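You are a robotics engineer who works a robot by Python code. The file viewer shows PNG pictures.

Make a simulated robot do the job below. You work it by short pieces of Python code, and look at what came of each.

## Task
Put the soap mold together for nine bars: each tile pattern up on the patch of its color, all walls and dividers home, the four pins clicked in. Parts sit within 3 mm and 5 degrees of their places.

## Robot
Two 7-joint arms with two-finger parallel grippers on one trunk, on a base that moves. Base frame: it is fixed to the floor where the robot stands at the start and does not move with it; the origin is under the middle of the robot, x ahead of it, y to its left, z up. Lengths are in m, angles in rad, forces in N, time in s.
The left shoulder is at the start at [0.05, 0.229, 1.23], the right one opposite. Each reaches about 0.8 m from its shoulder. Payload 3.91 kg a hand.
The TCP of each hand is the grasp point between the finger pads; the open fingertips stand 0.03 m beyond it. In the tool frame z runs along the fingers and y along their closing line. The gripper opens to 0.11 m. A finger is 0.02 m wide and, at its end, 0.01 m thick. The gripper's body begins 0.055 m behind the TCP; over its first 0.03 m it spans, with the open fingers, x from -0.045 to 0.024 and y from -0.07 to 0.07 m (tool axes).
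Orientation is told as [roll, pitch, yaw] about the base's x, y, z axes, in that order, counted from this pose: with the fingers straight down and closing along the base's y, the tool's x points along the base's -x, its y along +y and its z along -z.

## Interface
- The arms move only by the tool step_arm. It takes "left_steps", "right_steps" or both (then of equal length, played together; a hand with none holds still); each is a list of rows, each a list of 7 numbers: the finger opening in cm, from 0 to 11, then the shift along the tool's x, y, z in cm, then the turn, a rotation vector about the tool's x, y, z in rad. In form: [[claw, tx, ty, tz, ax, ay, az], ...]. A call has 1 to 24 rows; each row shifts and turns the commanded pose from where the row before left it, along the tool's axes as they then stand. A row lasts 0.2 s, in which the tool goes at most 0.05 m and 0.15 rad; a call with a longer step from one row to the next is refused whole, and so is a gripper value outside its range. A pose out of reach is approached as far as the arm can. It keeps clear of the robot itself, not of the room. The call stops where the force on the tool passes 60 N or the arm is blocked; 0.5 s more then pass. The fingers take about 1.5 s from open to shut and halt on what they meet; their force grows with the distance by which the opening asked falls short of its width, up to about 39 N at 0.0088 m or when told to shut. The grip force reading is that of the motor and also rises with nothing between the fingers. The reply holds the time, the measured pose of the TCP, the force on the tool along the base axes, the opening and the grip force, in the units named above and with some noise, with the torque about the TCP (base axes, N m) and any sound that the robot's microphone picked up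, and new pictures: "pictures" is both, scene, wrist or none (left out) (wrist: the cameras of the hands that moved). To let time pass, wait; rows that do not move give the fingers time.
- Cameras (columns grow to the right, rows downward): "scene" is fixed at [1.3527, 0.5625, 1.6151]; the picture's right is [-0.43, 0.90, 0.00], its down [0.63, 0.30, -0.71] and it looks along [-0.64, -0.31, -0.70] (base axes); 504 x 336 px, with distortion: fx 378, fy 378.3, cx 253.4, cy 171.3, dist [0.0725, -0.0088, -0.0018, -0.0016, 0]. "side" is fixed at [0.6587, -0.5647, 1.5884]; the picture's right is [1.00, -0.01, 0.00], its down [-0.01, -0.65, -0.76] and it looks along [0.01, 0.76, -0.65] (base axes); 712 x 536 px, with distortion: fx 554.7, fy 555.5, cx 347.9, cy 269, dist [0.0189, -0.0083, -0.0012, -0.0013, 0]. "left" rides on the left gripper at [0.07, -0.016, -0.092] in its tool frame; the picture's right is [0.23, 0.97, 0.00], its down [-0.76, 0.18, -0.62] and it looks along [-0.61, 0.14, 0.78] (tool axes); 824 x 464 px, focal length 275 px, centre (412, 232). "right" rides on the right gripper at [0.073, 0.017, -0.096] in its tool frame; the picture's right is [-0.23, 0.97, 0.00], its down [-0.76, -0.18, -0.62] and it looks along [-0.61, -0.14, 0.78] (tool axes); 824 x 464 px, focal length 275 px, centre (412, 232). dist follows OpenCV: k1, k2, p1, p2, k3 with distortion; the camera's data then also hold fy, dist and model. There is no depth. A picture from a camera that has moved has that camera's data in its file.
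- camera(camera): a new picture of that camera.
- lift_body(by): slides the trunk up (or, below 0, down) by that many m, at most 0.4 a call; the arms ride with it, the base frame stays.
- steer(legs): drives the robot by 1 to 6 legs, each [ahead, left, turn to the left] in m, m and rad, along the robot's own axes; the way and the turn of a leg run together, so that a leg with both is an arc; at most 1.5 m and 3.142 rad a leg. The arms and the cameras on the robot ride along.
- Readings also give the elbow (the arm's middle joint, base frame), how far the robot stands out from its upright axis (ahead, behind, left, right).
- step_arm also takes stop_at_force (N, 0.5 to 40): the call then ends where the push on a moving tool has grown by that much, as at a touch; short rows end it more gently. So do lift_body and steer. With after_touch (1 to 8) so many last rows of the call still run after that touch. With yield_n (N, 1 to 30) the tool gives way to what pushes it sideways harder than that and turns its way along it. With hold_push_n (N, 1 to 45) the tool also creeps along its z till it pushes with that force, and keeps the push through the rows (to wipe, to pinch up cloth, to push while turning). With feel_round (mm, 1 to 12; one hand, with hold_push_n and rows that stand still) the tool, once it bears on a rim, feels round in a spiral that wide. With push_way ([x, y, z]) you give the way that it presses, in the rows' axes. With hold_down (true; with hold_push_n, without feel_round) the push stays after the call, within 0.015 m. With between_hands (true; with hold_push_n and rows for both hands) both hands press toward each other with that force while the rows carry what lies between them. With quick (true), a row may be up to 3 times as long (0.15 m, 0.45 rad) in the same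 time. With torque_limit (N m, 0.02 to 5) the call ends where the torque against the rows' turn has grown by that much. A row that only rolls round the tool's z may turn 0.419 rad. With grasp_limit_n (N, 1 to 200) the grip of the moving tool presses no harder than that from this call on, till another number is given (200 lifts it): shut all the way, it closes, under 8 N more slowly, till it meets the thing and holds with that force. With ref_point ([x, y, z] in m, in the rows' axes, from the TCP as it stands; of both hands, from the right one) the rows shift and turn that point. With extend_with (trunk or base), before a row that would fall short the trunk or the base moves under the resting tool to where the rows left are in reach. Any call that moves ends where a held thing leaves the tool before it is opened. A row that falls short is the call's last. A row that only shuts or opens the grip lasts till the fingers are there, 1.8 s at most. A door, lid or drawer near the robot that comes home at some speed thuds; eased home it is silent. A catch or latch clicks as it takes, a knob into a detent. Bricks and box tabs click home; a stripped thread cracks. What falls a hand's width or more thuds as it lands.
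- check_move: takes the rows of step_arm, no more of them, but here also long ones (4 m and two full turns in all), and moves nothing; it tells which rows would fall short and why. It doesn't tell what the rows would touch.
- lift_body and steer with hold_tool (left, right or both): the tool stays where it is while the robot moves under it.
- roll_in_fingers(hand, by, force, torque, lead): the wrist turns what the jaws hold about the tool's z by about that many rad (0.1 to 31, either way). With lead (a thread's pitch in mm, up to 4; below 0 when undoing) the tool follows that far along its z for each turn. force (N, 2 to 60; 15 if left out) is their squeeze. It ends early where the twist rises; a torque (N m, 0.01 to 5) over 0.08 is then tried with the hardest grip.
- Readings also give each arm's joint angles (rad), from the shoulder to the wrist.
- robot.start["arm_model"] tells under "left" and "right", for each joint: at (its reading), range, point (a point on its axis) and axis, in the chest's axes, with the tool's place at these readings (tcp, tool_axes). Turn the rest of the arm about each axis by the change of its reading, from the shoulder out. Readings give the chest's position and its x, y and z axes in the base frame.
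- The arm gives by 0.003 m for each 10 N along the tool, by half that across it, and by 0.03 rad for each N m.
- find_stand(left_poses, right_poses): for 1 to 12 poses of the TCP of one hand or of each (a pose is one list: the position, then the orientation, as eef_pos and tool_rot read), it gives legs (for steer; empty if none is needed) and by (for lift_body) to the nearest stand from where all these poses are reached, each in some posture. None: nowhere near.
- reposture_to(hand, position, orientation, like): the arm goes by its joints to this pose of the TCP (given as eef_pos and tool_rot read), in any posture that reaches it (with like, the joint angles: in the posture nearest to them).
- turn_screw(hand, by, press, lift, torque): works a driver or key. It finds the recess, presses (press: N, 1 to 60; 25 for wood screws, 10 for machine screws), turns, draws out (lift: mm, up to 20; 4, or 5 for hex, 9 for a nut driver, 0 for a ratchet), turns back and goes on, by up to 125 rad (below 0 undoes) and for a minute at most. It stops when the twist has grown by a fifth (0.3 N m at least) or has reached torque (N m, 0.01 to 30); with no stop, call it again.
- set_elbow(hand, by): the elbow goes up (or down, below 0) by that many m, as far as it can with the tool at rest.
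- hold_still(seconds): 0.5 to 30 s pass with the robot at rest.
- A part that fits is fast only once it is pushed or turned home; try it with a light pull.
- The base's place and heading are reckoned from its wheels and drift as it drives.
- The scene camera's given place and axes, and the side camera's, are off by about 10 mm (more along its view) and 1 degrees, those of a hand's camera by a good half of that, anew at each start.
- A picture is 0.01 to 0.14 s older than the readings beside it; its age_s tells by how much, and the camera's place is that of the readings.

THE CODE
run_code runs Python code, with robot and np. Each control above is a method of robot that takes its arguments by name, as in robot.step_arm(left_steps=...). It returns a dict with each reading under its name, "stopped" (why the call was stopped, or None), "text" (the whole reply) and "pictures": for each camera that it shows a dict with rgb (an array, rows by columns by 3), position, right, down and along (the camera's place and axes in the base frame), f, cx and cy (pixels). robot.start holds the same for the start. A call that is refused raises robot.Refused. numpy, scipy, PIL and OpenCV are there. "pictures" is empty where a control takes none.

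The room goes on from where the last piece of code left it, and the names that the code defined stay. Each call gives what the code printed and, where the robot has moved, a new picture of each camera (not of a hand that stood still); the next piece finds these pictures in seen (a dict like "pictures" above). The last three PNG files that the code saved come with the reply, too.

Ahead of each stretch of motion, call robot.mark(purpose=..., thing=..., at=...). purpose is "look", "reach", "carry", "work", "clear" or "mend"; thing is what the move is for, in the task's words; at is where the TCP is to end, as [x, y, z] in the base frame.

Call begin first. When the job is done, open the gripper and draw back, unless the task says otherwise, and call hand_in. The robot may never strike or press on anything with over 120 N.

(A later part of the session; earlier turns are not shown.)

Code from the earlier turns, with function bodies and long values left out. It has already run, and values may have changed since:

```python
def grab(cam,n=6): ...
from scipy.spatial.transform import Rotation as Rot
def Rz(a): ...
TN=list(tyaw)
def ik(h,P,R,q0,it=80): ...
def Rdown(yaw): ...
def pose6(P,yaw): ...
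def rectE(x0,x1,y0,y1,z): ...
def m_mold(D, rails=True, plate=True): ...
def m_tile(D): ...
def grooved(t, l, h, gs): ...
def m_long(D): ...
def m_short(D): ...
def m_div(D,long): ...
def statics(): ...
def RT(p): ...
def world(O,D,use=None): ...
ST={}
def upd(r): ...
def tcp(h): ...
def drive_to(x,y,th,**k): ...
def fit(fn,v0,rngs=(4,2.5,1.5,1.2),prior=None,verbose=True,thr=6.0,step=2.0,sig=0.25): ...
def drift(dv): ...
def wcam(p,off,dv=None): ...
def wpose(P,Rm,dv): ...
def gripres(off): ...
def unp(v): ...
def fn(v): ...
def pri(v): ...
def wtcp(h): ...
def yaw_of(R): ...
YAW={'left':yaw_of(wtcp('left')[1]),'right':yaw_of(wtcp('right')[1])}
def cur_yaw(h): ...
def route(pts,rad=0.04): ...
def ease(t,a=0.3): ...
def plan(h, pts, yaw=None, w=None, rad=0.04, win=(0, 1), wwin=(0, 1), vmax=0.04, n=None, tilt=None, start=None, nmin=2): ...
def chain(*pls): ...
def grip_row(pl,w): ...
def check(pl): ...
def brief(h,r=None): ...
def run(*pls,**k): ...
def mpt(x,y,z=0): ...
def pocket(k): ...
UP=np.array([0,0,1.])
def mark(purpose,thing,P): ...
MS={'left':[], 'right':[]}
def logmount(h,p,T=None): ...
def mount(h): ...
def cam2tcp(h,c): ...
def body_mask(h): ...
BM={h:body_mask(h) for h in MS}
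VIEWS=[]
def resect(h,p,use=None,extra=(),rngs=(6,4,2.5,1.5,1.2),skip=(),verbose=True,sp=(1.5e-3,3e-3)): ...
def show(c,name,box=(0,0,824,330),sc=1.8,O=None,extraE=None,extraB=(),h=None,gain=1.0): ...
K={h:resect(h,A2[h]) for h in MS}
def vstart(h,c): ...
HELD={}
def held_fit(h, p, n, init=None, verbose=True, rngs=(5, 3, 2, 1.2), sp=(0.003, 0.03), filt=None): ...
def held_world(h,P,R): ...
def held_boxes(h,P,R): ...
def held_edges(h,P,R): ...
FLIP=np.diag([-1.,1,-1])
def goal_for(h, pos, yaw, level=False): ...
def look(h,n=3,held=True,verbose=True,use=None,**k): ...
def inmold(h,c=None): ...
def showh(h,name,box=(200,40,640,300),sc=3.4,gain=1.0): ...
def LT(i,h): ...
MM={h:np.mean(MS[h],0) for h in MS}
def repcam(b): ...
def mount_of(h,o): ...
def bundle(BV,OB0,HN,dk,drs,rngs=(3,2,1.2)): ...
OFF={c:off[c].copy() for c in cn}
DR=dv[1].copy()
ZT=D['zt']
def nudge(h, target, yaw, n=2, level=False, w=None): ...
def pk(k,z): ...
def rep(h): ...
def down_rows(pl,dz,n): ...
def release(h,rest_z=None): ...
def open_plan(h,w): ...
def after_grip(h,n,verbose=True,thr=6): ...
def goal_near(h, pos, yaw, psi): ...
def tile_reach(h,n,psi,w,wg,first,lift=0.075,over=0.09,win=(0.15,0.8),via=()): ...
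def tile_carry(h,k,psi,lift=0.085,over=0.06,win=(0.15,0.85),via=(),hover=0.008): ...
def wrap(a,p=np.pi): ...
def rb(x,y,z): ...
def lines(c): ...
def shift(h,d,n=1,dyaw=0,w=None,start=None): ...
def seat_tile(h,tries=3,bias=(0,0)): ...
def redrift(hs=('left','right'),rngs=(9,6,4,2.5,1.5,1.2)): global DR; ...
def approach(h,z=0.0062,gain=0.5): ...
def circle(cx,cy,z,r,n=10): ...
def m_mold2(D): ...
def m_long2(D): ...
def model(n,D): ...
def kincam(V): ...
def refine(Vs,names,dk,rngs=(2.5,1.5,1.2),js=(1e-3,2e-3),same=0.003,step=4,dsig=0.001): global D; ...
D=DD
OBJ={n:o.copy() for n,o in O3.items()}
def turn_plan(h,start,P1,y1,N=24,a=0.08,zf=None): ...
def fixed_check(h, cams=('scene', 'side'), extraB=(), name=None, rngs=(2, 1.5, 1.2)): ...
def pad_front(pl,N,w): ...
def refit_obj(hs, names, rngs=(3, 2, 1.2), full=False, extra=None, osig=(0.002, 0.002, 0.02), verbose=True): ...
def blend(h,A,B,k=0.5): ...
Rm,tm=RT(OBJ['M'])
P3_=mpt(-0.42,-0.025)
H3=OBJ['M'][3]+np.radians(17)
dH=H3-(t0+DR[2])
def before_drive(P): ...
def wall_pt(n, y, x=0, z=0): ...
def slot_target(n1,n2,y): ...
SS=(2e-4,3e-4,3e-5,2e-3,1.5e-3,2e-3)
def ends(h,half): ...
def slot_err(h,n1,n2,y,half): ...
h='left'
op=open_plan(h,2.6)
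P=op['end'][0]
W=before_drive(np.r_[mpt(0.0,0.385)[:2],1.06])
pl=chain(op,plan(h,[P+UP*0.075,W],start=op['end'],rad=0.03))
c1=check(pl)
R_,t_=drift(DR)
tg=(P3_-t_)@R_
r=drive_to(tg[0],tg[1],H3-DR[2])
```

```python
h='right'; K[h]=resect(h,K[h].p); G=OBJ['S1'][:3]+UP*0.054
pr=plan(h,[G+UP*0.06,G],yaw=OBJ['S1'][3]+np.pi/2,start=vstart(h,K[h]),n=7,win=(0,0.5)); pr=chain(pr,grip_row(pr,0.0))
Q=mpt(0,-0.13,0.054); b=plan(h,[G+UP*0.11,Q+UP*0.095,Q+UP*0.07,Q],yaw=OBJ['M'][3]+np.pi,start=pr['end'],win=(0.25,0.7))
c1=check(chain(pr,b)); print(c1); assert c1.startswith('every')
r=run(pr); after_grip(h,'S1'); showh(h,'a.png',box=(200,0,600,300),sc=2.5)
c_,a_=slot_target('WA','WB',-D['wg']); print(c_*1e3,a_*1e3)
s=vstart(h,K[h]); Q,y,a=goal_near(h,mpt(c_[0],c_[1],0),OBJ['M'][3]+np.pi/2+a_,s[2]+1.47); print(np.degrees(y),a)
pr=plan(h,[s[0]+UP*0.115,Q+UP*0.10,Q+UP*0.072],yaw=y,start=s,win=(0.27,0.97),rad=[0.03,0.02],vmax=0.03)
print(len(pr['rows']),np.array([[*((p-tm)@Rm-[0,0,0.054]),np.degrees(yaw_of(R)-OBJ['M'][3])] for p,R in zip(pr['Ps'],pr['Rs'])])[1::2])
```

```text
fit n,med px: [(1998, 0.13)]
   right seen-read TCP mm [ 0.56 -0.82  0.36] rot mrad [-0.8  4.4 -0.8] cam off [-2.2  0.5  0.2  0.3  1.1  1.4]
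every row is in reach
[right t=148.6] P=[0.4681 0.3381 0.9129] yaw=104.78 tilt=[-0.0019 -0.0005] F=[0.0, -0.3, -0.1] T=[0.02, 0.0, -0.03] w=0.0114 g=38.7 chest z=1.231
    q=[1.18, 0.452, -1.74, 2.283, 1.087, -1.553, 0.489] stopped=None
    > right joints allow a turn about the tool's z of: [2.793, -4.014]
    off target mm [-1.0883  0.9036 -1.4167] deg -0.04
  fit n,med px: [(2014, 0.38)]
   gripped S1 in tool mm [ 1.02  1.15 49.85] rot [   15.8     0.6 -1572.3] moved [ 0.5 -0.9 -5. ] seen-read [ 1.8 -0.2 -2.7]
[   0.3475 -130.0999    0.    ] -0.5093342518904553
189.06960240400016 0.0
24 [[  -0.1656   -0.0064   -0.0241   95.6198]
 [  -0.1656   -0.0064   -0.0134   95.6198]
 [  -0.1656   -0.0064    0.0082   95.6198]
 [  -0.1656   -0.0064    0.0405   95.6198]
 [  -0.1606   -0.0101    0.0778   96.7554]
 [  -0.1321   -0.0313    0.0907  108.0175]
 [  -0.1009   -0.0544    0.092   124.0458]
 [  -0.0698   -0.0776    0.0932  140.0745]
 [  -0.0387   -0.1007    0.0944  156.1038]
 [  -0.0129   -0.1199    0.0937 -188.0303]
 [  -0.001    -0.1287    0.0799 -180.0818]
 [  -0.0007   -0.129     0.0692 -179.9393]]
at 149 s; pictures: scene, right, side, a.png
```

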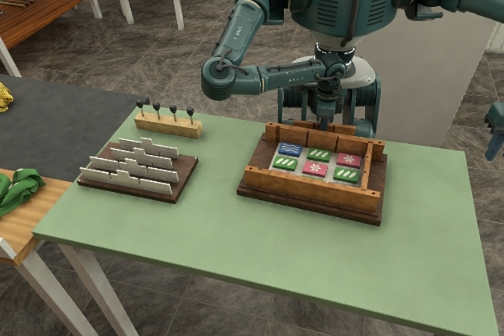

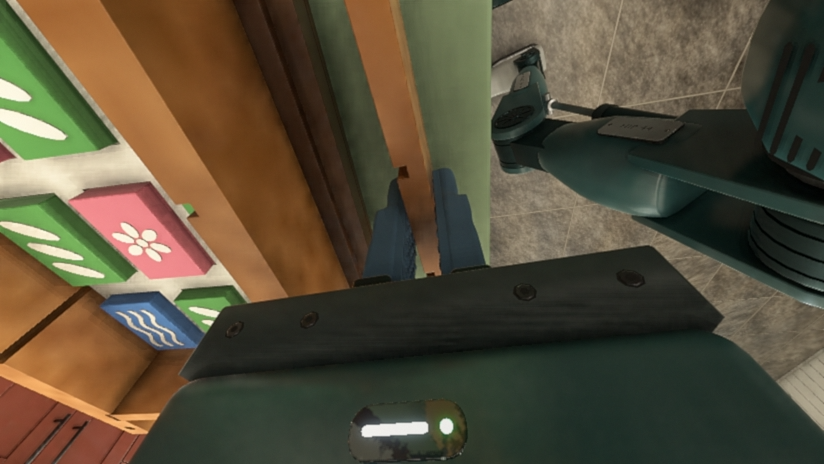

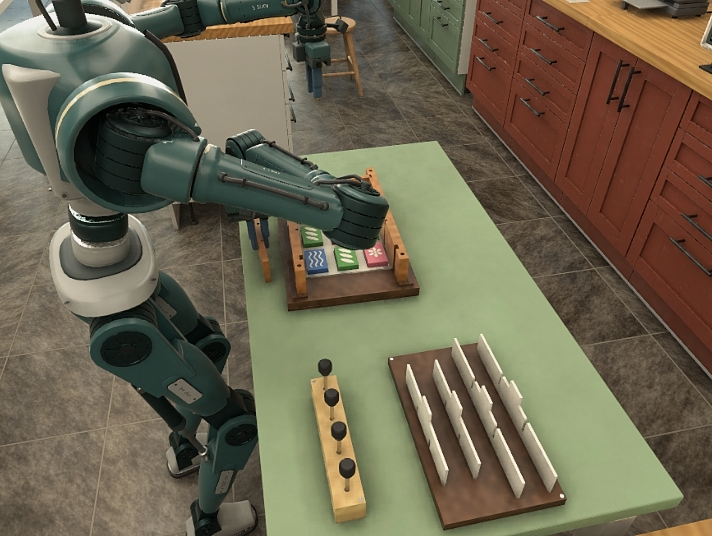

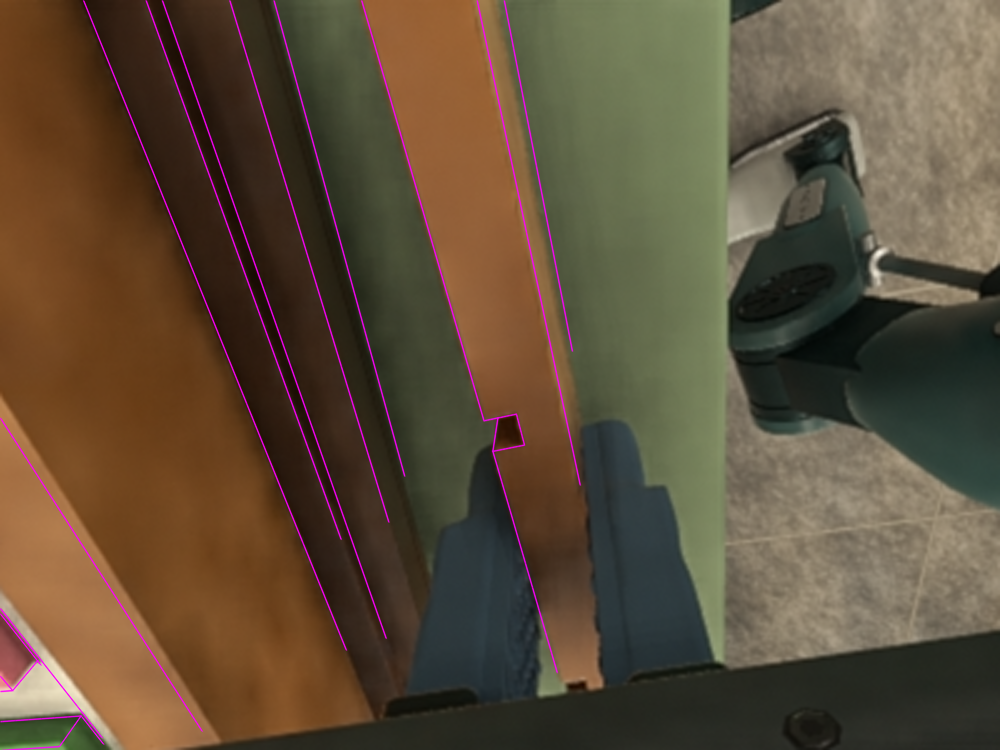

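```python
V=VIEWS[-1]; p=V['p']; OBJ['S1']=np.r_[mpt(-0.1664,-0.00697)[:2],ZT,OBJ['M'][3]+0.1015]
c=resect(h,p,use=['M','WB','S2']+TN,rngs=(4,2.5,1.5,1.2))
show(c,'a.png',box=(0,0,560,440),sc=2.5,h=h)
OBJ.pop('S1')
look('left',verbose=False); K['side']=wcam(grab('side',4),OFF['side']); K['scene']=wcam(grab('scene',4),OFF['scene'])
o=refit_obj(['left','side','scene'],['WA'],full=True)
```

```text
fit n,med px: [(1487, 0.24)]
   right seen-read TCP mm [ 1.31 -0.39  0.63] rot mrad [-3.3  2.6 -3.3] cam off [-2.3  0.7  1.   2.6 -0.   1.9]
  fit n,med px: [(1749, 0.2), (1358, 0.15), (1145, 0.19)]
   WA in mold mm [-95.62   0.17   0.52] yaw mrad -1.4 tilt [ 0.3 -2.6] sd [0.08 0.14 0.38 0.11 0.75 1.88]
at 149 s; pictures: a.png
```

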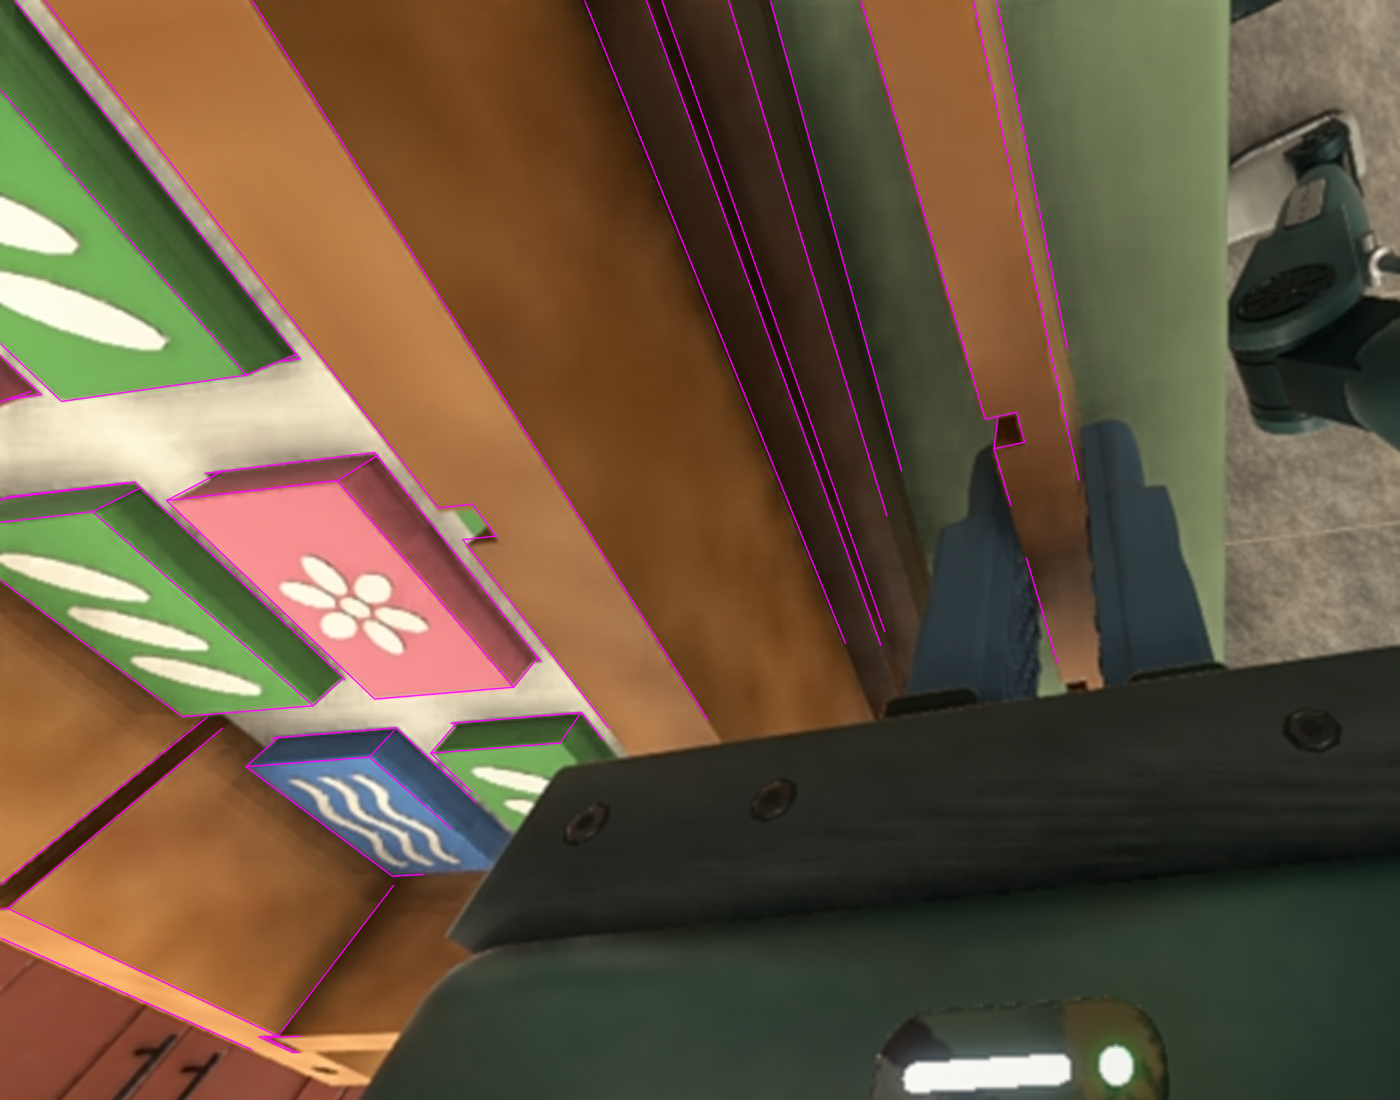

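```python
h='right'; K[h]=c; V['c']=c
DR=DR+np.array([0.0009,-0.0005,0])
OBJ['S1']=np.r_[mpt(-0.1664,-0.00697)[:2],ZT,OBJ['M'][3]+0.1015]; HELD.pop(h)
o=refit_obj([h],['S1'],rngs=(2.5,1.5,1.2))['S1']; OBJ.pop('S1')
P,R=cam2tcp(h,c); Ro,to=RT(o); HELD[h]=('S1',R.T@Ro,(to-P)@R); print(HELD[h][2]*1e3,Rot.from_matrix(FLIP@HELD[h][1]).as_rotvec()*1e3)
held_fit(h,p,'S1',sp=SS,rngs=(2,1.2)); V['held']=HELD[h]
s=vstart(h,K[h]); Q,y,a=goal_near(h,mpt(c_[0],c_[1],0),OBJ['M'][3]+np.pi/2+a_,s[2]+1.47); print(np.degrees(y),a)
pr=plan(h,[s[0]+UP*0.115,Q+UP*0.10,Q+UP*0.072],yaw=y,start=s,win=(0.27,0.97),rad=[0.03,0.02],n=24)
mark('carry','short wall',Q)
r=run(pr)
if not r['stopped']: look(h,sp=SS); rep(h); slot_err(h,'WA','WB',-D['wg'],0.09); showh(h,'a.png',box=(0,0,824,330),sc=1.8)
```

```text
fit n,med px: [(2178, 0.22)]
   S1 in mold mm [-165.92   -6.72  -21.34] yaw mrad 94.3 tilt [0. 0.] sd [0.04 0.07 0.53]
[-0.0038 -0.343  53.2122] [    0.9235    -6.2161 -1573.9201]
  fit n,med px: [(294, 0.18)]
   held S1 t mm [-0.11 -0.36 53.22] change mm/mrad [ 0.   0.1 -0.   0.9 -1.2  0.9] sd [0.03 0.12 0.03 1.51 0.49 0.44]
189.10533109727035 0.0
[right t=153.7] P=[0.6538 0.2406 1.0067] yaw=189.08 tilt=[ 0.0056 -0.0032] F=[-0.3, 0.4, -1.2] T=[-0.01, 0.01, -0.02] w=0.0114 g=38.9 chest z=1.231
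    q=[1.354, 1.037, -1.447, 2.178, 1.442, -1.578, -1.716] stopped=None
    > right joints allow a turn about the tool's z of: [4.712, -1.222]
    off target mm [ 0.4578 -0.6807 -0.1741] deg -0.03
  fit n,med px: [(295, 0.17)]
   held S1 t mm [-0.13 -0.1  53.22] change mm/mrad [-0.3  0.   0.   0.8  3.8 -0.5] sd [0.03 0.11 0.03 1.48 0.35 0.41]
  fit n,med px: [(2047, 0.25)]
   right seen-read TCP mm [-0.5  -0.68  0.28] rot mrad [-3.4  1.3  1.1] cam off [-0.8  1.3  0.4 -1.6  3.5  2. ]
   part in mold mm [   0.19 -131.6    72.11] yaw mrad 1570.5 tilt [2.6 3.9]
   across the grooves mm [-1.52 -1.49]  along -0.16  end heights [72.5 71.8]
at 154 s; pictures: scene, right, side, a.png
```

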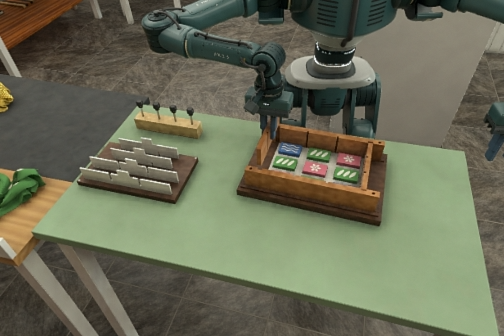

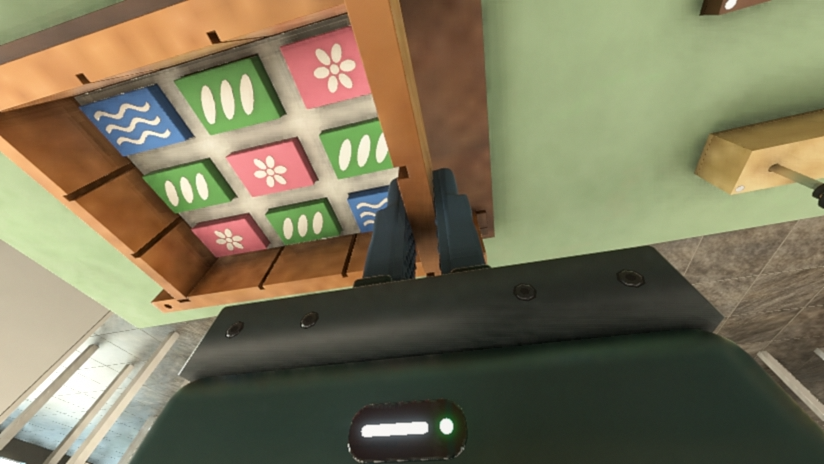

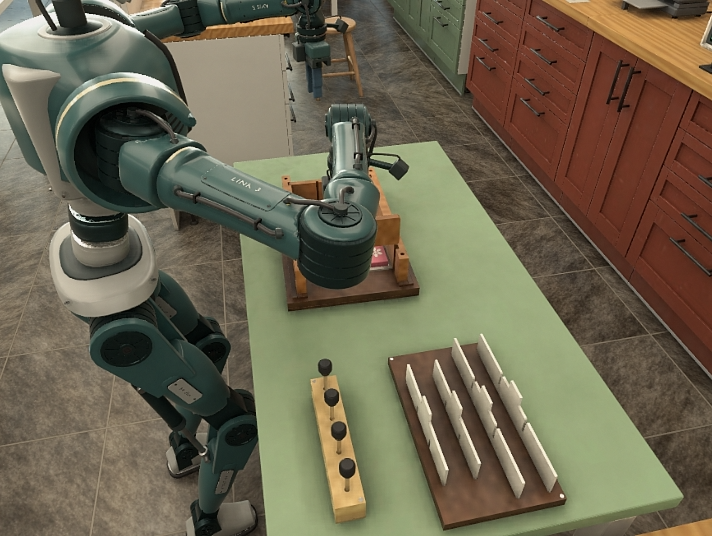

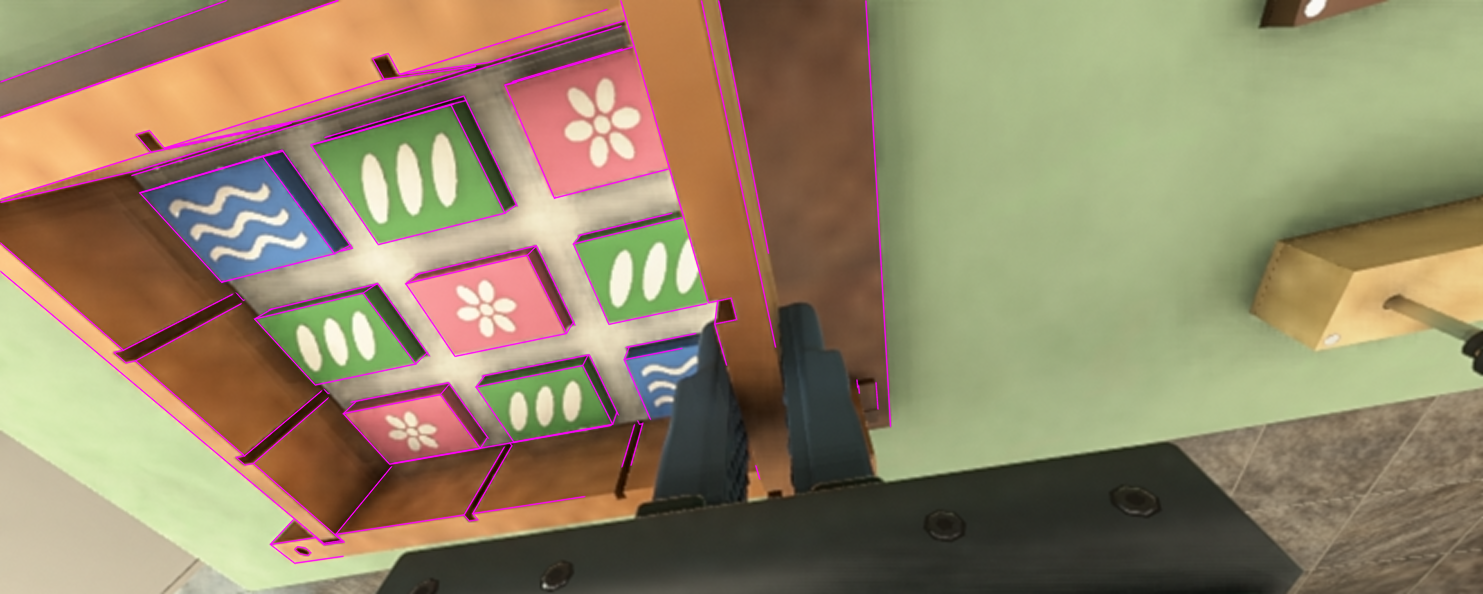

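```python
OBJ.update(refit_obj([h],['WA','WB','S2'],rngs=(2,1.2)))
c_,a_=slot_target('WA','WB',-D['wg']); print(c_*1e3,a_*1e3); d=slot_err(h,'WA','WB',-D['wg'],0.09); t,y,tl=inmold(h)
r=run(shift(h,[-d[:,0].mean()*1e-3*0.8-0.0002,-d[:,1].mean()*1e-3*0.85,0.063-t[2]],n=3))
look(h,sp=(1e-5,1e-4),verbose=False); rep(h); d=slot_err(h,'WA','WB',-D['wg'],0.09)
```

```text
fit n,med px: [(2476, 0.16)]
   WA in mold mm [-96.31   0.33   0.  ] yaw mrad -0.3 tilt [0. 0.] sd [0.06 0.06 0.52]
   WB in mold mm [96.02  0.57  0.  ] yaw mrad -0.0 tilt [0. 0.] sd [0.02 0.06 0.16]
   S2 in mold mm [ -0.13 131.09   0.  ] yaw mrad 2.5 tilt [0. 0.] sd [0.03 0.04 0.67]
[  -0.1657 -129.7285    0.    ] 1.351041792322688
   across the grooves mm [-1.72 -2.02]  along 0.36  end heights [72.5 71.8]
[right t=154.6] P=[0.6522 0.2418 0.9992] yaw=189.08 tilt=[ 0.0053 -0.0012] F=[-0.7, -0.1, -0.8] T=[0.0, 0.0, 0.0] w=0.0114 g=38.8 chest z=1.231
    q=[1.337, 1.03, -1.457, 2.175, 1.419, -1.562, -1.712] stopped=None
    > right joints allow a turn about the tool's z of: [4.712, -1.222]
    off target mm [-0.3684  0.2867  1.325 ] deg -0.07
   part in mold mm [  -0.76 -130.03   63.37] yaw mrad 1570.0 tilt [5.7 2.5]
   across the grooves mm [-0.1 -0.5]  along -0.59  end heights [63.6 63.1]
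at 155 s; pictures: scene, right, side
```

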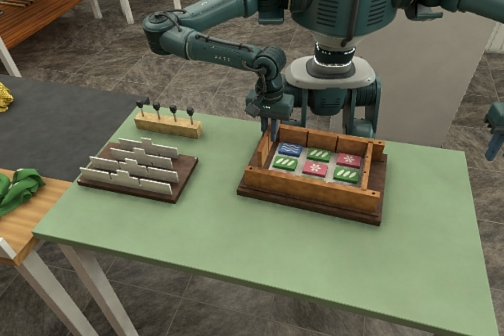

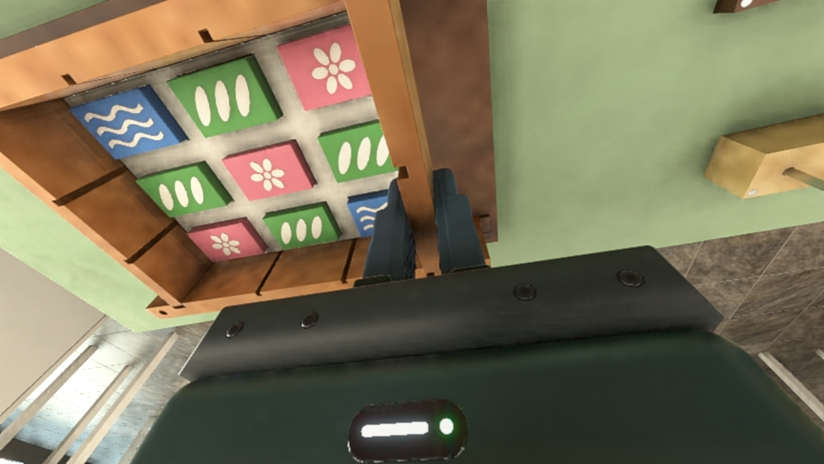

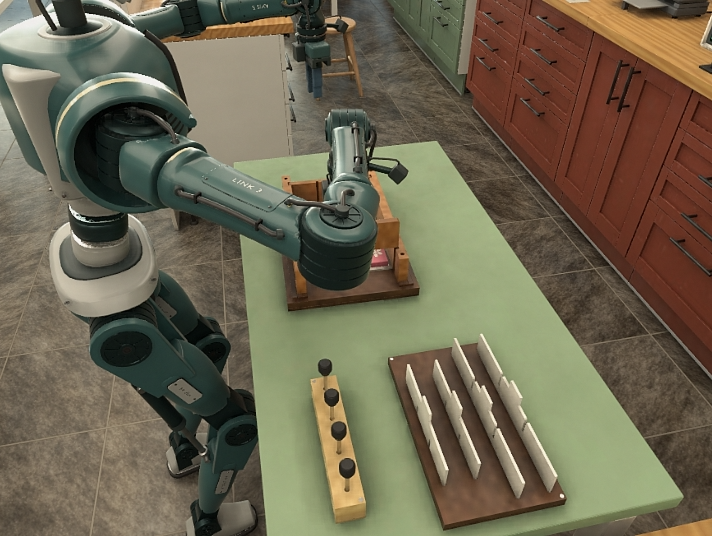

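```python
pl=shift(h,[0.0004,0.0001,-0.0012],n=1); pl=chain(pl,down_rows(pl,0.010,5))
r=run(pl,stop_at_force=3)
look(h,sp=(1e-5,1e-4),verbose=False); t,y,tl=rep(h); slot_err(h,'WA','WB',-D['wg'],0.09)
if t[2]<0.056 and not r['stopped']:
    pl=shift(h,[-0.0001-t[0],-0.1302-t[1],0.0075-t[2]],n=9); pl=chain(pl,down_rows(pl,0.0095,4))
    r=run(pl,stop_at_force=7)
    look(h,sp=(1e-5,1e-4),verbose=False); rep(h); slot_err(h,'WA','WB',-D['wg'],0.09)
```

```text
[right t=156.2] P=[0.652  0.2424 0.9872] yaw=189.42 tilt=[ 0.0018 -0.0048] F=[0.5, 0.3, -0.9] T=[-0.02, -0.04, -0.09] w=0.0114 g=38.5 chest z=1.231
    q=[1.314, 1.025, -1.471, 2.168, 1.388, -1.543, -1.716] stopped=None
    > right joints allow a turn about the tool's z of: [4.712, -1.222]
    off target mm [-0.4345  0.9573  0.152 ] deg 0.3
   part in mold mm [  -0.76 -129.94   51.83] yaw mrad 1573.6 tilt [3.6 0.6]
   across the grooves mm [-0.35 -0.08]  along -0.6  end heights [51.9 51.8]
[right t=159.1] P=[0.6526 0.2414 0.9347] yaw=189.42 tilt=[ 0.0007 -0.0039] F=[-0.9, -2.1, 5.2] T=[-0.1, 0.07, -0.1] w=0.0114 g=38.9 chest z=1.2299
    q=[1.243, 1.004, -1.56, 2.114, 1.279, -1.435, -1.724] stopped=None
    > right joints allow a turn about the tool's z of: [5.061, -1.222]
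    off target mm [-0.0035  0.0485  1.816 ] deg 0.07
   part in mold mm [  -0.61 -129.72    0.67] yaw mrad 1573.7 tilt [1.2 3.1]
   across the grooves mm [-0.13  0.15]  along -0.45  end heights [1.  0.4]
at 159 s; pictures: scene, right, side
```

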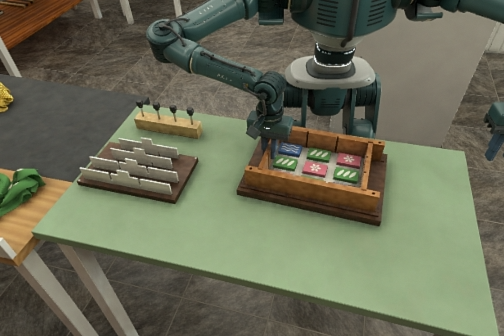

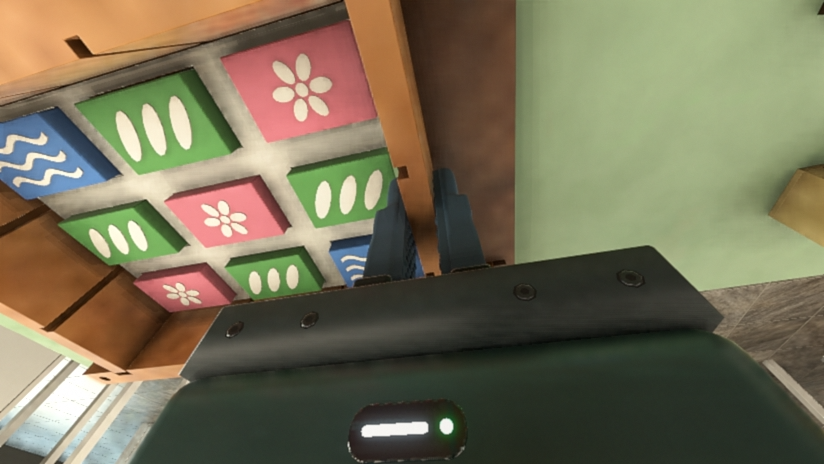

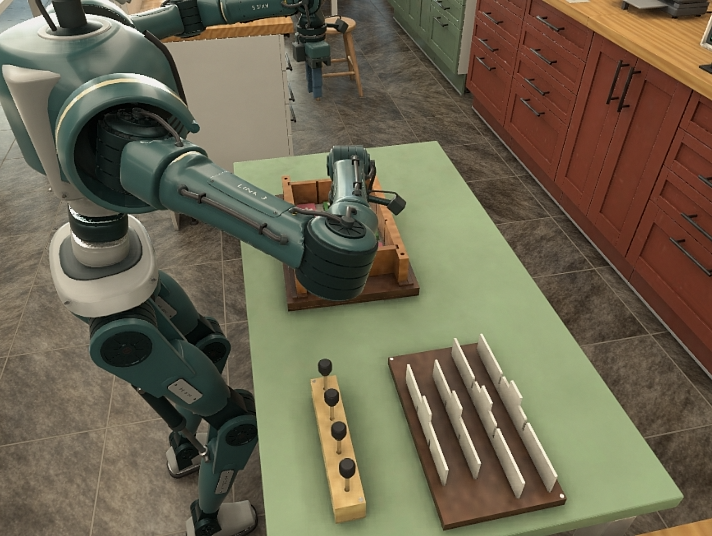

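```python
h='right'; op=open_plan(h,2.4); release(h); P=op['end'][0]
DGZ=0.058; G=OBJ['D4'][:3]+UP*DGZ; psi=OBJ['D4'][3]+np.pi/2
pr=chain(op,plan(h,[P+UP*0.07,G+UP*0.085,G+UP*0.055],yaw=psi,start=op['end'],win=(0.12,0.95),rad=0.03,vmax=0.045))
b=plan(h,[G],start=pr['end']); Q=mpt(0.0295,0,0.004+DGZ); c=plan(h,[G+UP*0.11,Q+UP*0.09,Q],yaw=OBJ['M'][3]+np.pi/2,start=b['end'],vmax=0.05)
c1=check(chain(pr,b,c)); print(len(pr['rows']),c1); assert c1.startswith('every')
mark('reach','long divider',G)
r=run(pr)
p=grab(h,3); logmount(h,p); p['mask']=BM[h]; MM[h]=np.mean(MS[h],0)
K[h]=kincam(dict(h=h,p=p,T=tcp(h),DR=DR)); show(K[h],'a.png',h=h)
K[h]=resect(h,p); show(K[h],'b.png',h=h);
```

```text
23 every row is in reach
[right t=164.7] P=[ 0.8929 -0.0682  0.9734] yaw=101.17 tilt=[0.0047 0.0019] F=[0.5, -0.2, 0.2] T=[0.01, 0.01, 0.03] w=0.0245 g=0.1 chest z=1.2303
    q=[1.283, 1.241, -1.384, 1.009, 1.545, -1.45, -1.557] stopped=None
    > right joints allow a turn about the tool's z of: [4.538, -1.396]
    off target mm [ 0.3004  0.2211 -3.9167] deg 0.0
  fit n,med px: [(808, 0.1)]
   right seen-read TCP mm [ 1.73 -0.11 -0.19] rot mrad [0.7 3.5 1.5] cam off [-0.6 -0.3  1.8  0.6  2.4 -0.2]
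at 165 s; pictures: scene, right, side, a.png, b.png
```

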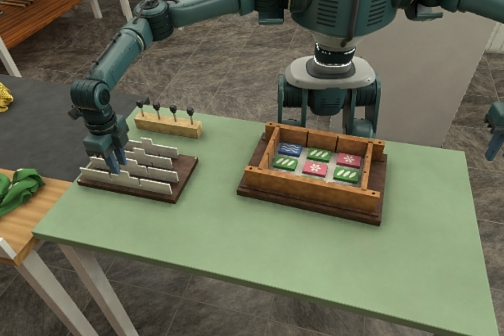

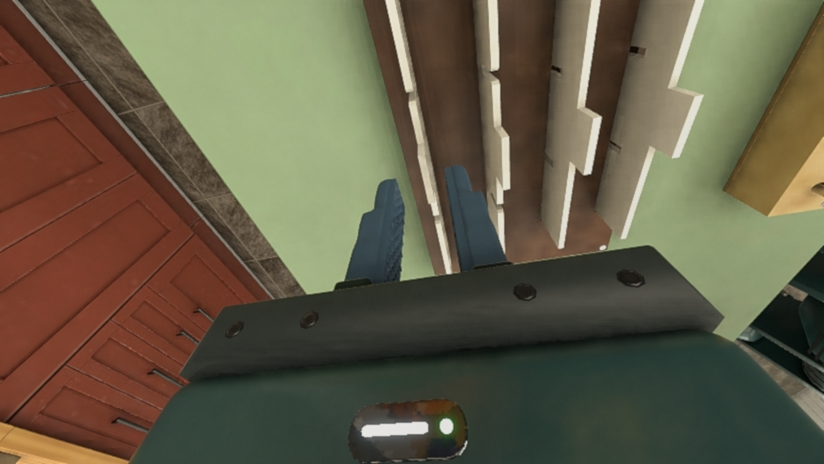

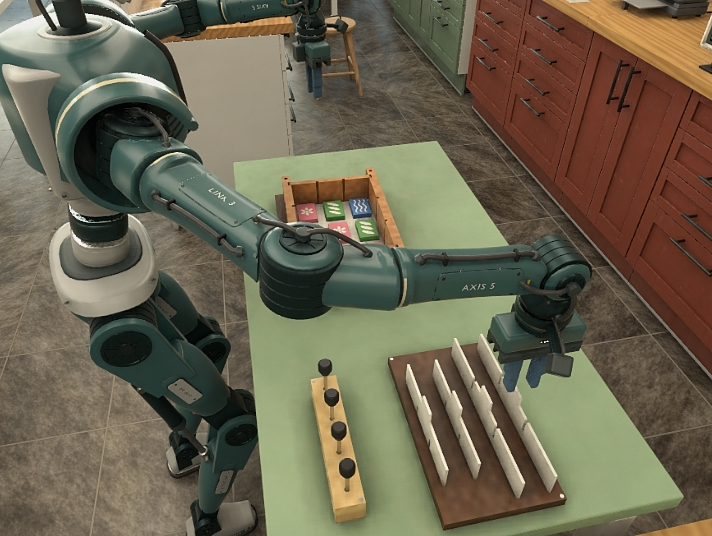

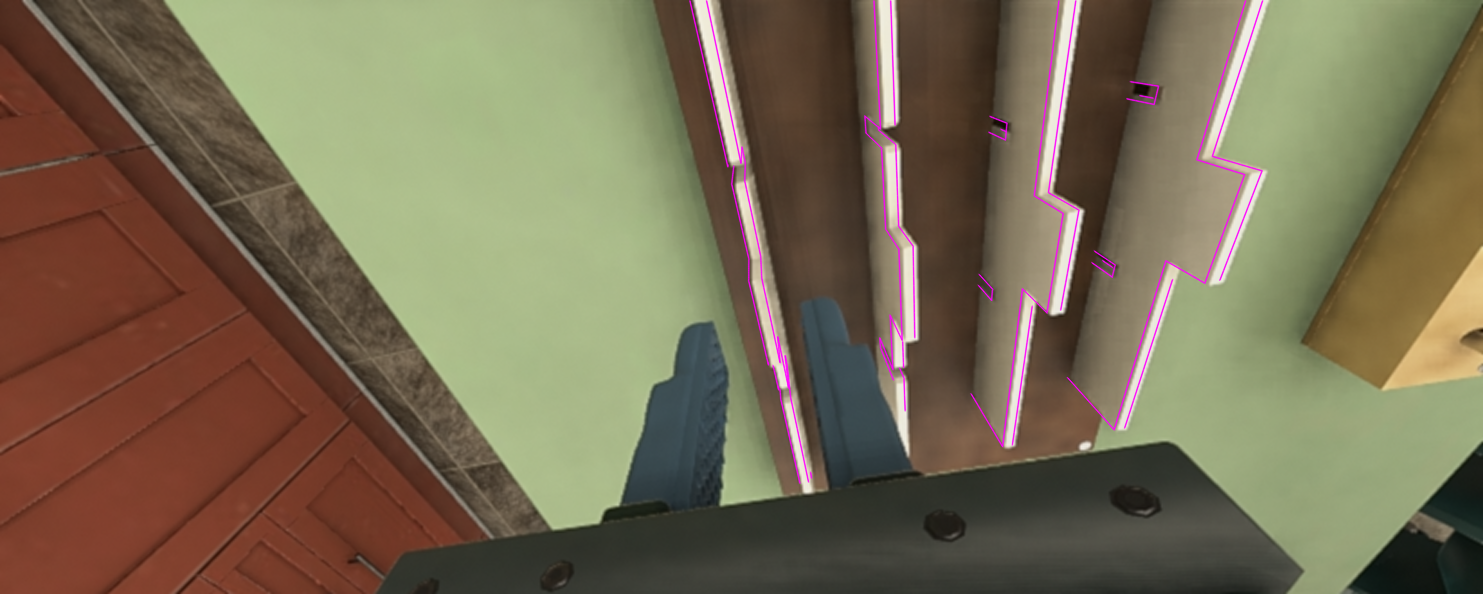

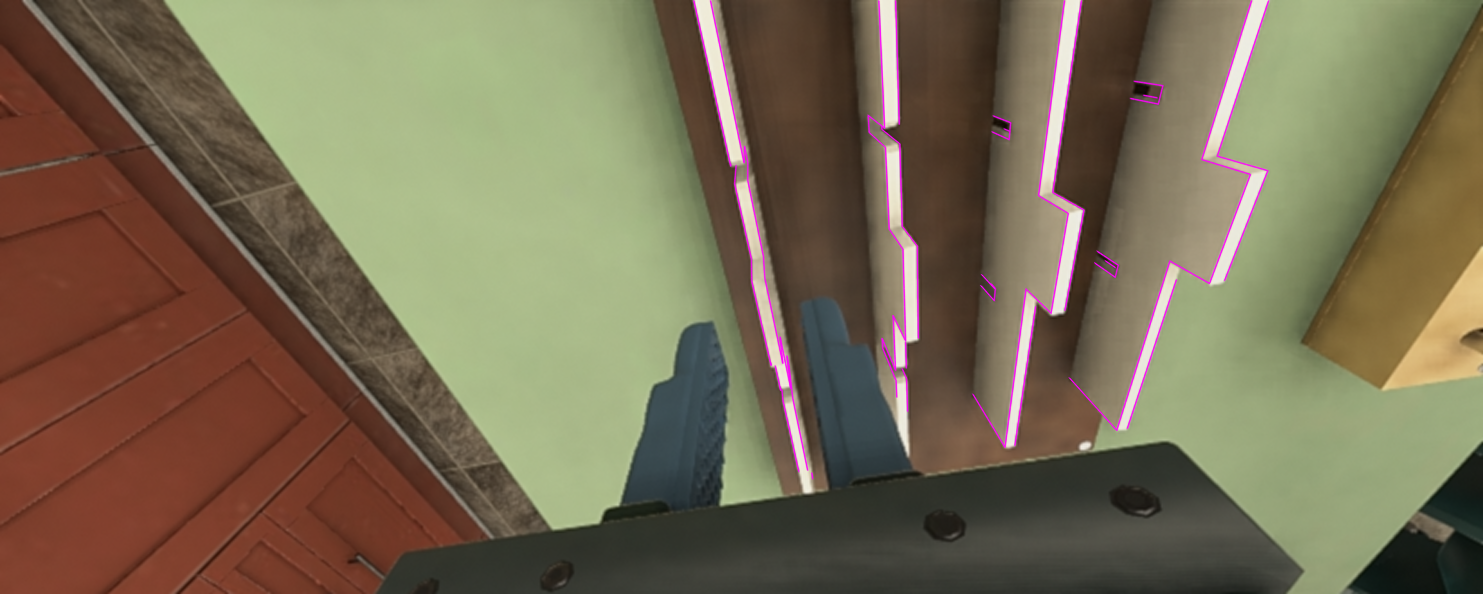

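```python
def recal(h,k=0.5):
    # ease the reckoned frame toward what the last picture showed
    global DR
    P=cam2tcp(h,K[h])[0]; Pk=cam2tcp(h,kincam(dict(h=h,p=K[h].p,T=tcp(h),DR=DR)))[0]; DR=DR+k*np.r_[(P-Pk)[:2],0]
def div_grip(h,n):
    G=OBJ[n][:3]+UP*DGZ; s=vstart(h,K[h]); psi=s[2]+wrap(OBJ[n][3]+np.pi/2-s[2])
    recal(h,0.8)
    r=run(plan(h,[G+UP*0.004],yaw=psi,start=s,n=5,win=(0,0.5)))
    p=grab(h,3); logmount(h,p); K[h]=resect(h,p,rngs=(4,2.5,1.5,1.2)); s=vstart(h,K[h]); print('   off',((s[0]-G)@Rm*1e3).round(1),round((s[2]-psi)*1e3,1))
    recal(h)
    pr=plan(h,[G],yaw=s[2]+0.6*(psi-s[2]),start=s,n=1); r=run(chain(pr,grip_row(pr,0.0)))
    after_grip(h,n)
div_grip(h,'D4'); showh(h,'a.png',box=(200,0,700,300),sc=3);
```

```text
[right t=166.1] P=[ 0.8923 -0.0678  0.9252] yaw=101.12 tilt=[-0.0008 -0.0063] F=[-0.2, -0.7, 0.6] T=[0.02, 0.0, -0.01] w=0.0245 g=0.1 chest z=1.2295
    q=[1.22, 1.215, -1.457, 0.981, 1.59, -1.318, -1.56] stopped=None
    > right joints allow a turn about the tool's z of: [4.538, -1.396]
    off target mm [-0.3879  0.6898 -1.1167] deg -0.05
  fit n,med px: [(858, 0.09)]
   right seen-read TCP mm [ 0.96 -1.1   0.48] rot mrad [2.6 0.3 2.3] cam off [-1.3 -0.4  0.4 -1.7  0.6  0.2]
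   off [ 0.5 -0.5  3.4] 1.4
[right t=167.0] P=[ 0.892  -0.067   0.9217] yaw=101.23 tilt=[-0.0027 -0.0016] F=[0.4, -0.3, -0.3] T=[0.03, 0.0, -0.04] w=0.0035 g=39.5 chest z=1.2295
    q=[1.216, 1.21, -1.459, 0.976, 1.588, -1.319, -1.559] stopped=None
    > right joints allow a turn about the tool's z of: [4.538, -1.396]
    off target mm [-0.6399  1.4305 -0.6167] deg 0.03
  fit n,med px: [(1133, 0.1)]
   gripped D4 in tool mm [ 1.48 -0.03 58.67] rot [    0.9    -3.5 -1571.7] moved [-0.6  0.5  1.6] seen-read [-0.2  0.7  1.3]
at 167 s; pictures: scene, right, side, a.png
```

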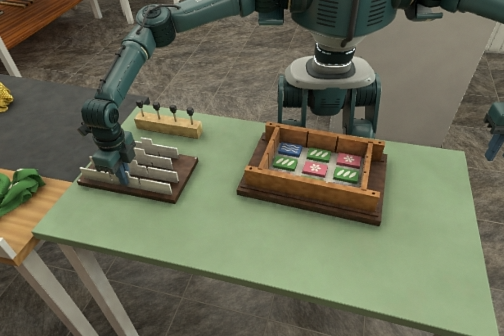

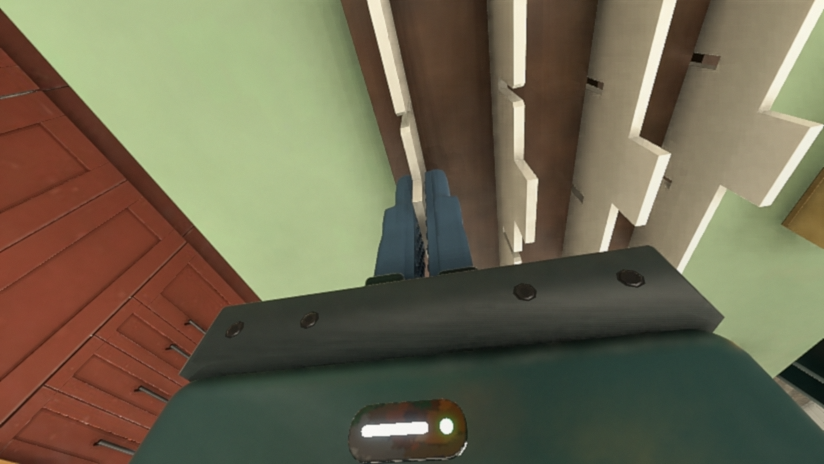

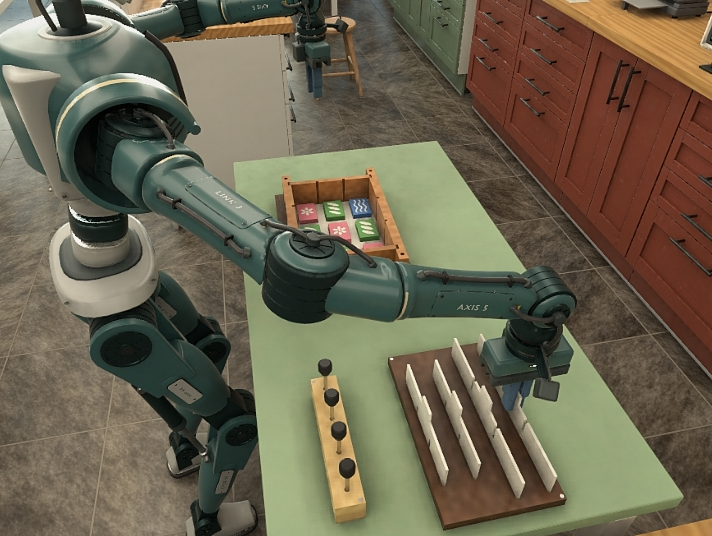

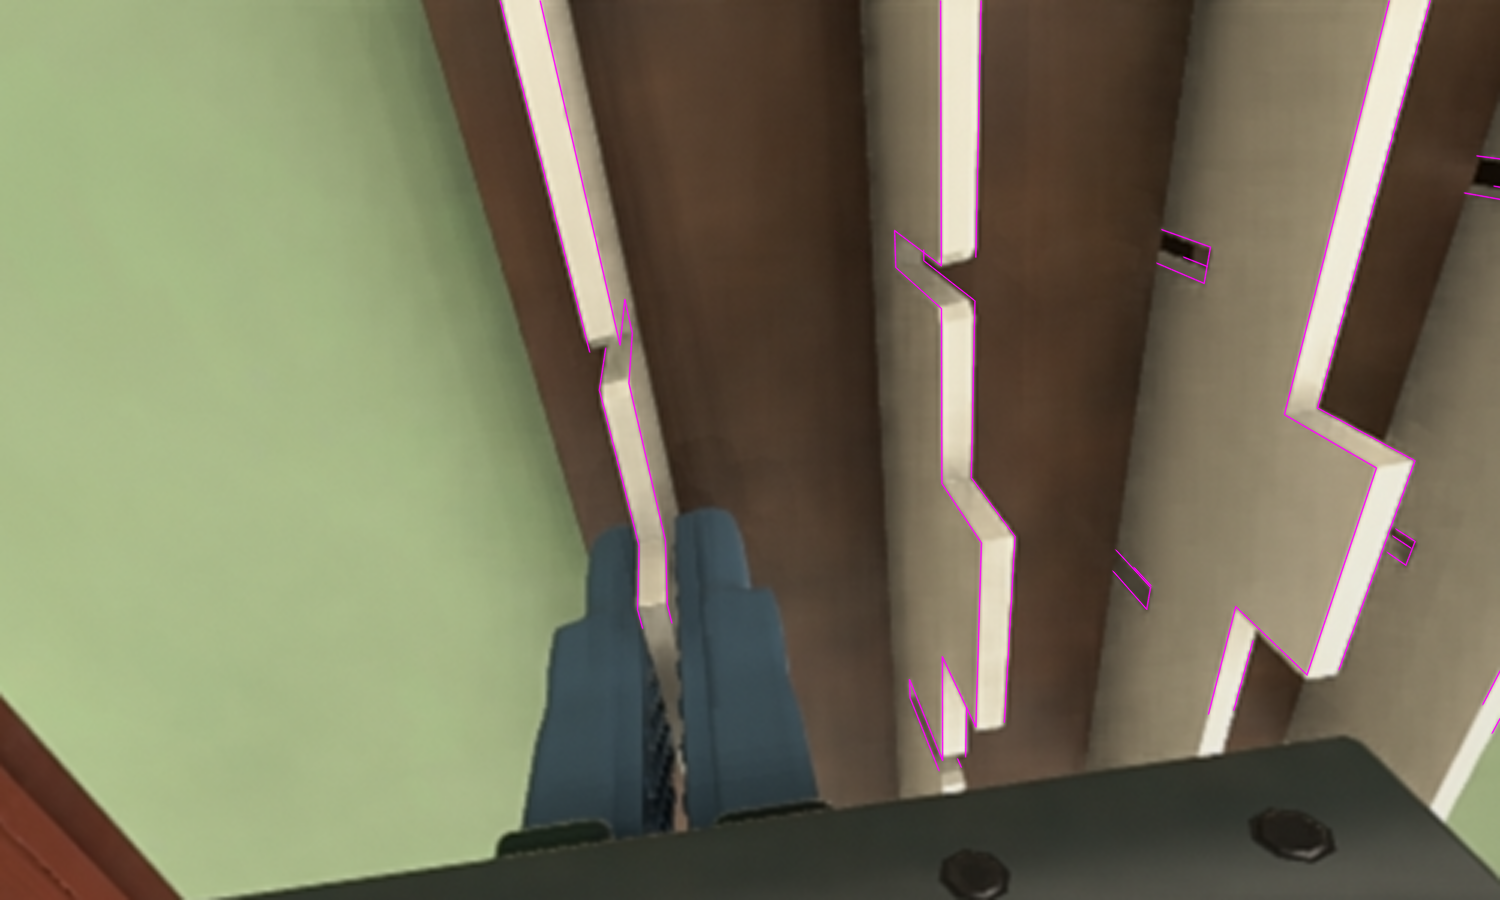

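```python
def tilted_goal(h,pos,Rg):
    n,Ro,to=HELD[h]; R=Rg@Ro.T; y=yaw_of(R); return np.array(pos)-R@to,y,Rot.from_matrix(R@Rdown(y).T).as_rotvec()
def swall_pts(x): return np.array([wall_pt_x('S1',x),wall_pt_x('S2',x)])
def wall_pt_x(n,x,off=0.0035):
    R,t=RT(OBJ[n]); s=np.sign((Rm.T@R)[0,1]); return (R@np.array([off,s*x,0])+t-tm)@Rm
D['wh']=D['sh']=0.0599
T=swall_pts(D['cx']/2); print(T*1e3); c_=T.mean(0); a_=np.arctan2(-(T[1]-T[0])[0],(T[1]-T[0])[1])
TILT=-0.02
s=vstart(h,K[h]); Q,y,tl=tilted_goal(h,mpt(c_[0],0,0),Rm@Rz(a_)@Rot.from_rotvec([TILT,0,0]).as_matrix()); print(np.degrees(y),tl)
mark('carry','long divider',Q+UP*0.004)
p1=plan(h,[s[0]+UP*0.016],start=s,n=3,tilt=Rot.from_matrix(s[1]@Rdown(s[2]).T).as_rotvec())
p2=plan(h,[s[0]+UP*0.11,Q+UP*0.10,Q+UP*0.076],yaw=y,tilt=tl,start=p1['end'],win=(0.25,0.85),rad=[0.03,0.02],vmax=0.042)
print(len(p2['rows']),np.array([(p-tm)@Rm-[0,0,0.0587] for p in p2['Ps']])[1::2])
r=run(p1,stop_at_force=10)
if not r['stopped']:
    r=run(p2)
    if not r['stopped']: look(h,sp=SS); rep(h); showh(h,'a.png',box=(0,0,824,330),sc=1.8)
```

```text
[[  28.8958 -126.1346    0.    ]
 [  29.4008  127.6627    0.    ]]
98.94366398297586 [-0.0228 -0.0019  0.    ]
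21 [[ 0.1878 -0.4717  0.0018]
 [ 0.1878 -0.4717  0.0276]
 [ 0.1864 -0.4677  0.0782]
 [ 0.1638 -0.4001  0.0937]
 [ 0.1382 -0.3233  0.0949]
 [ 0.1125 -0.2464  0.0961]
 [ 0.0868 -0.1696  0.0973]
 [ 0.0612 -0.093   0.0984]
 [ 0.0409 -0.032   0.0994]
 [ 0.0298  0.0011  0.0885]
 [ 0.0292  0.0028  0.0759]]
[right t=168.1] P=[ 0.8941 -0.0672  0.9401] yaw=101.23 tilt=[-0.0031  0.0004] F=[0.5, -0.3, -1.5] T=[0.0, -0.02, 0.02] w=0.0035 g=39.0 chest z=1.2295
    q=[1.244, 1.225, -1.445, 0.997, 1.574, -1.36, -1.553] stopped=None
    > right joints allow a turn about the tool's z of: [4.538, -1.396]
    off target mm [ 2.3221 -0.8676  1.1204] deg -0.08
[right t=172.8] P=[0.6634 0.3772 1.0169] yaw=98.82 tilt=[-0.0209 -0.0022] F=[-0.4, -0.1, -1.7] T=[0.02, -0.02, 0.01] w=0.0035 g=38.7 chest z=1.233
    q=[1.414, 0.555, -1.461, 1.808, 1.445, -1.648, -0.033] stopped=None
    > right joints allow a turn about the tool's z of: [3.142, -2.967]
    off target mm [ 2.5436 -0.2235  0.6242] deg -0.12
  fit n,med px: [(340, 0.14)]
   held D4 t mm [ 1.76  0.04 58.68] change mm/mrad [-0.1 -0.3 -0.   3.2 -0.3  1.8] sd [0.03 0.13 0.03 1.76 0.46 0.39]
  fit n,med px: [(1585, 0.19)]
   right seen-read TCP mm [-0.82  1.08 -0.01] rot mrad [ 1.5 -3.2 -0. ] cam off [ 1.3  2.   0.7  0.5 -2.7  0.6]
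   part in mold mm [31.15  0.46 76.6 ] yaw mrad -2.4 tilt [-14.   -4.3]
at 173 s; pictures: scene, right, side, a.png
```

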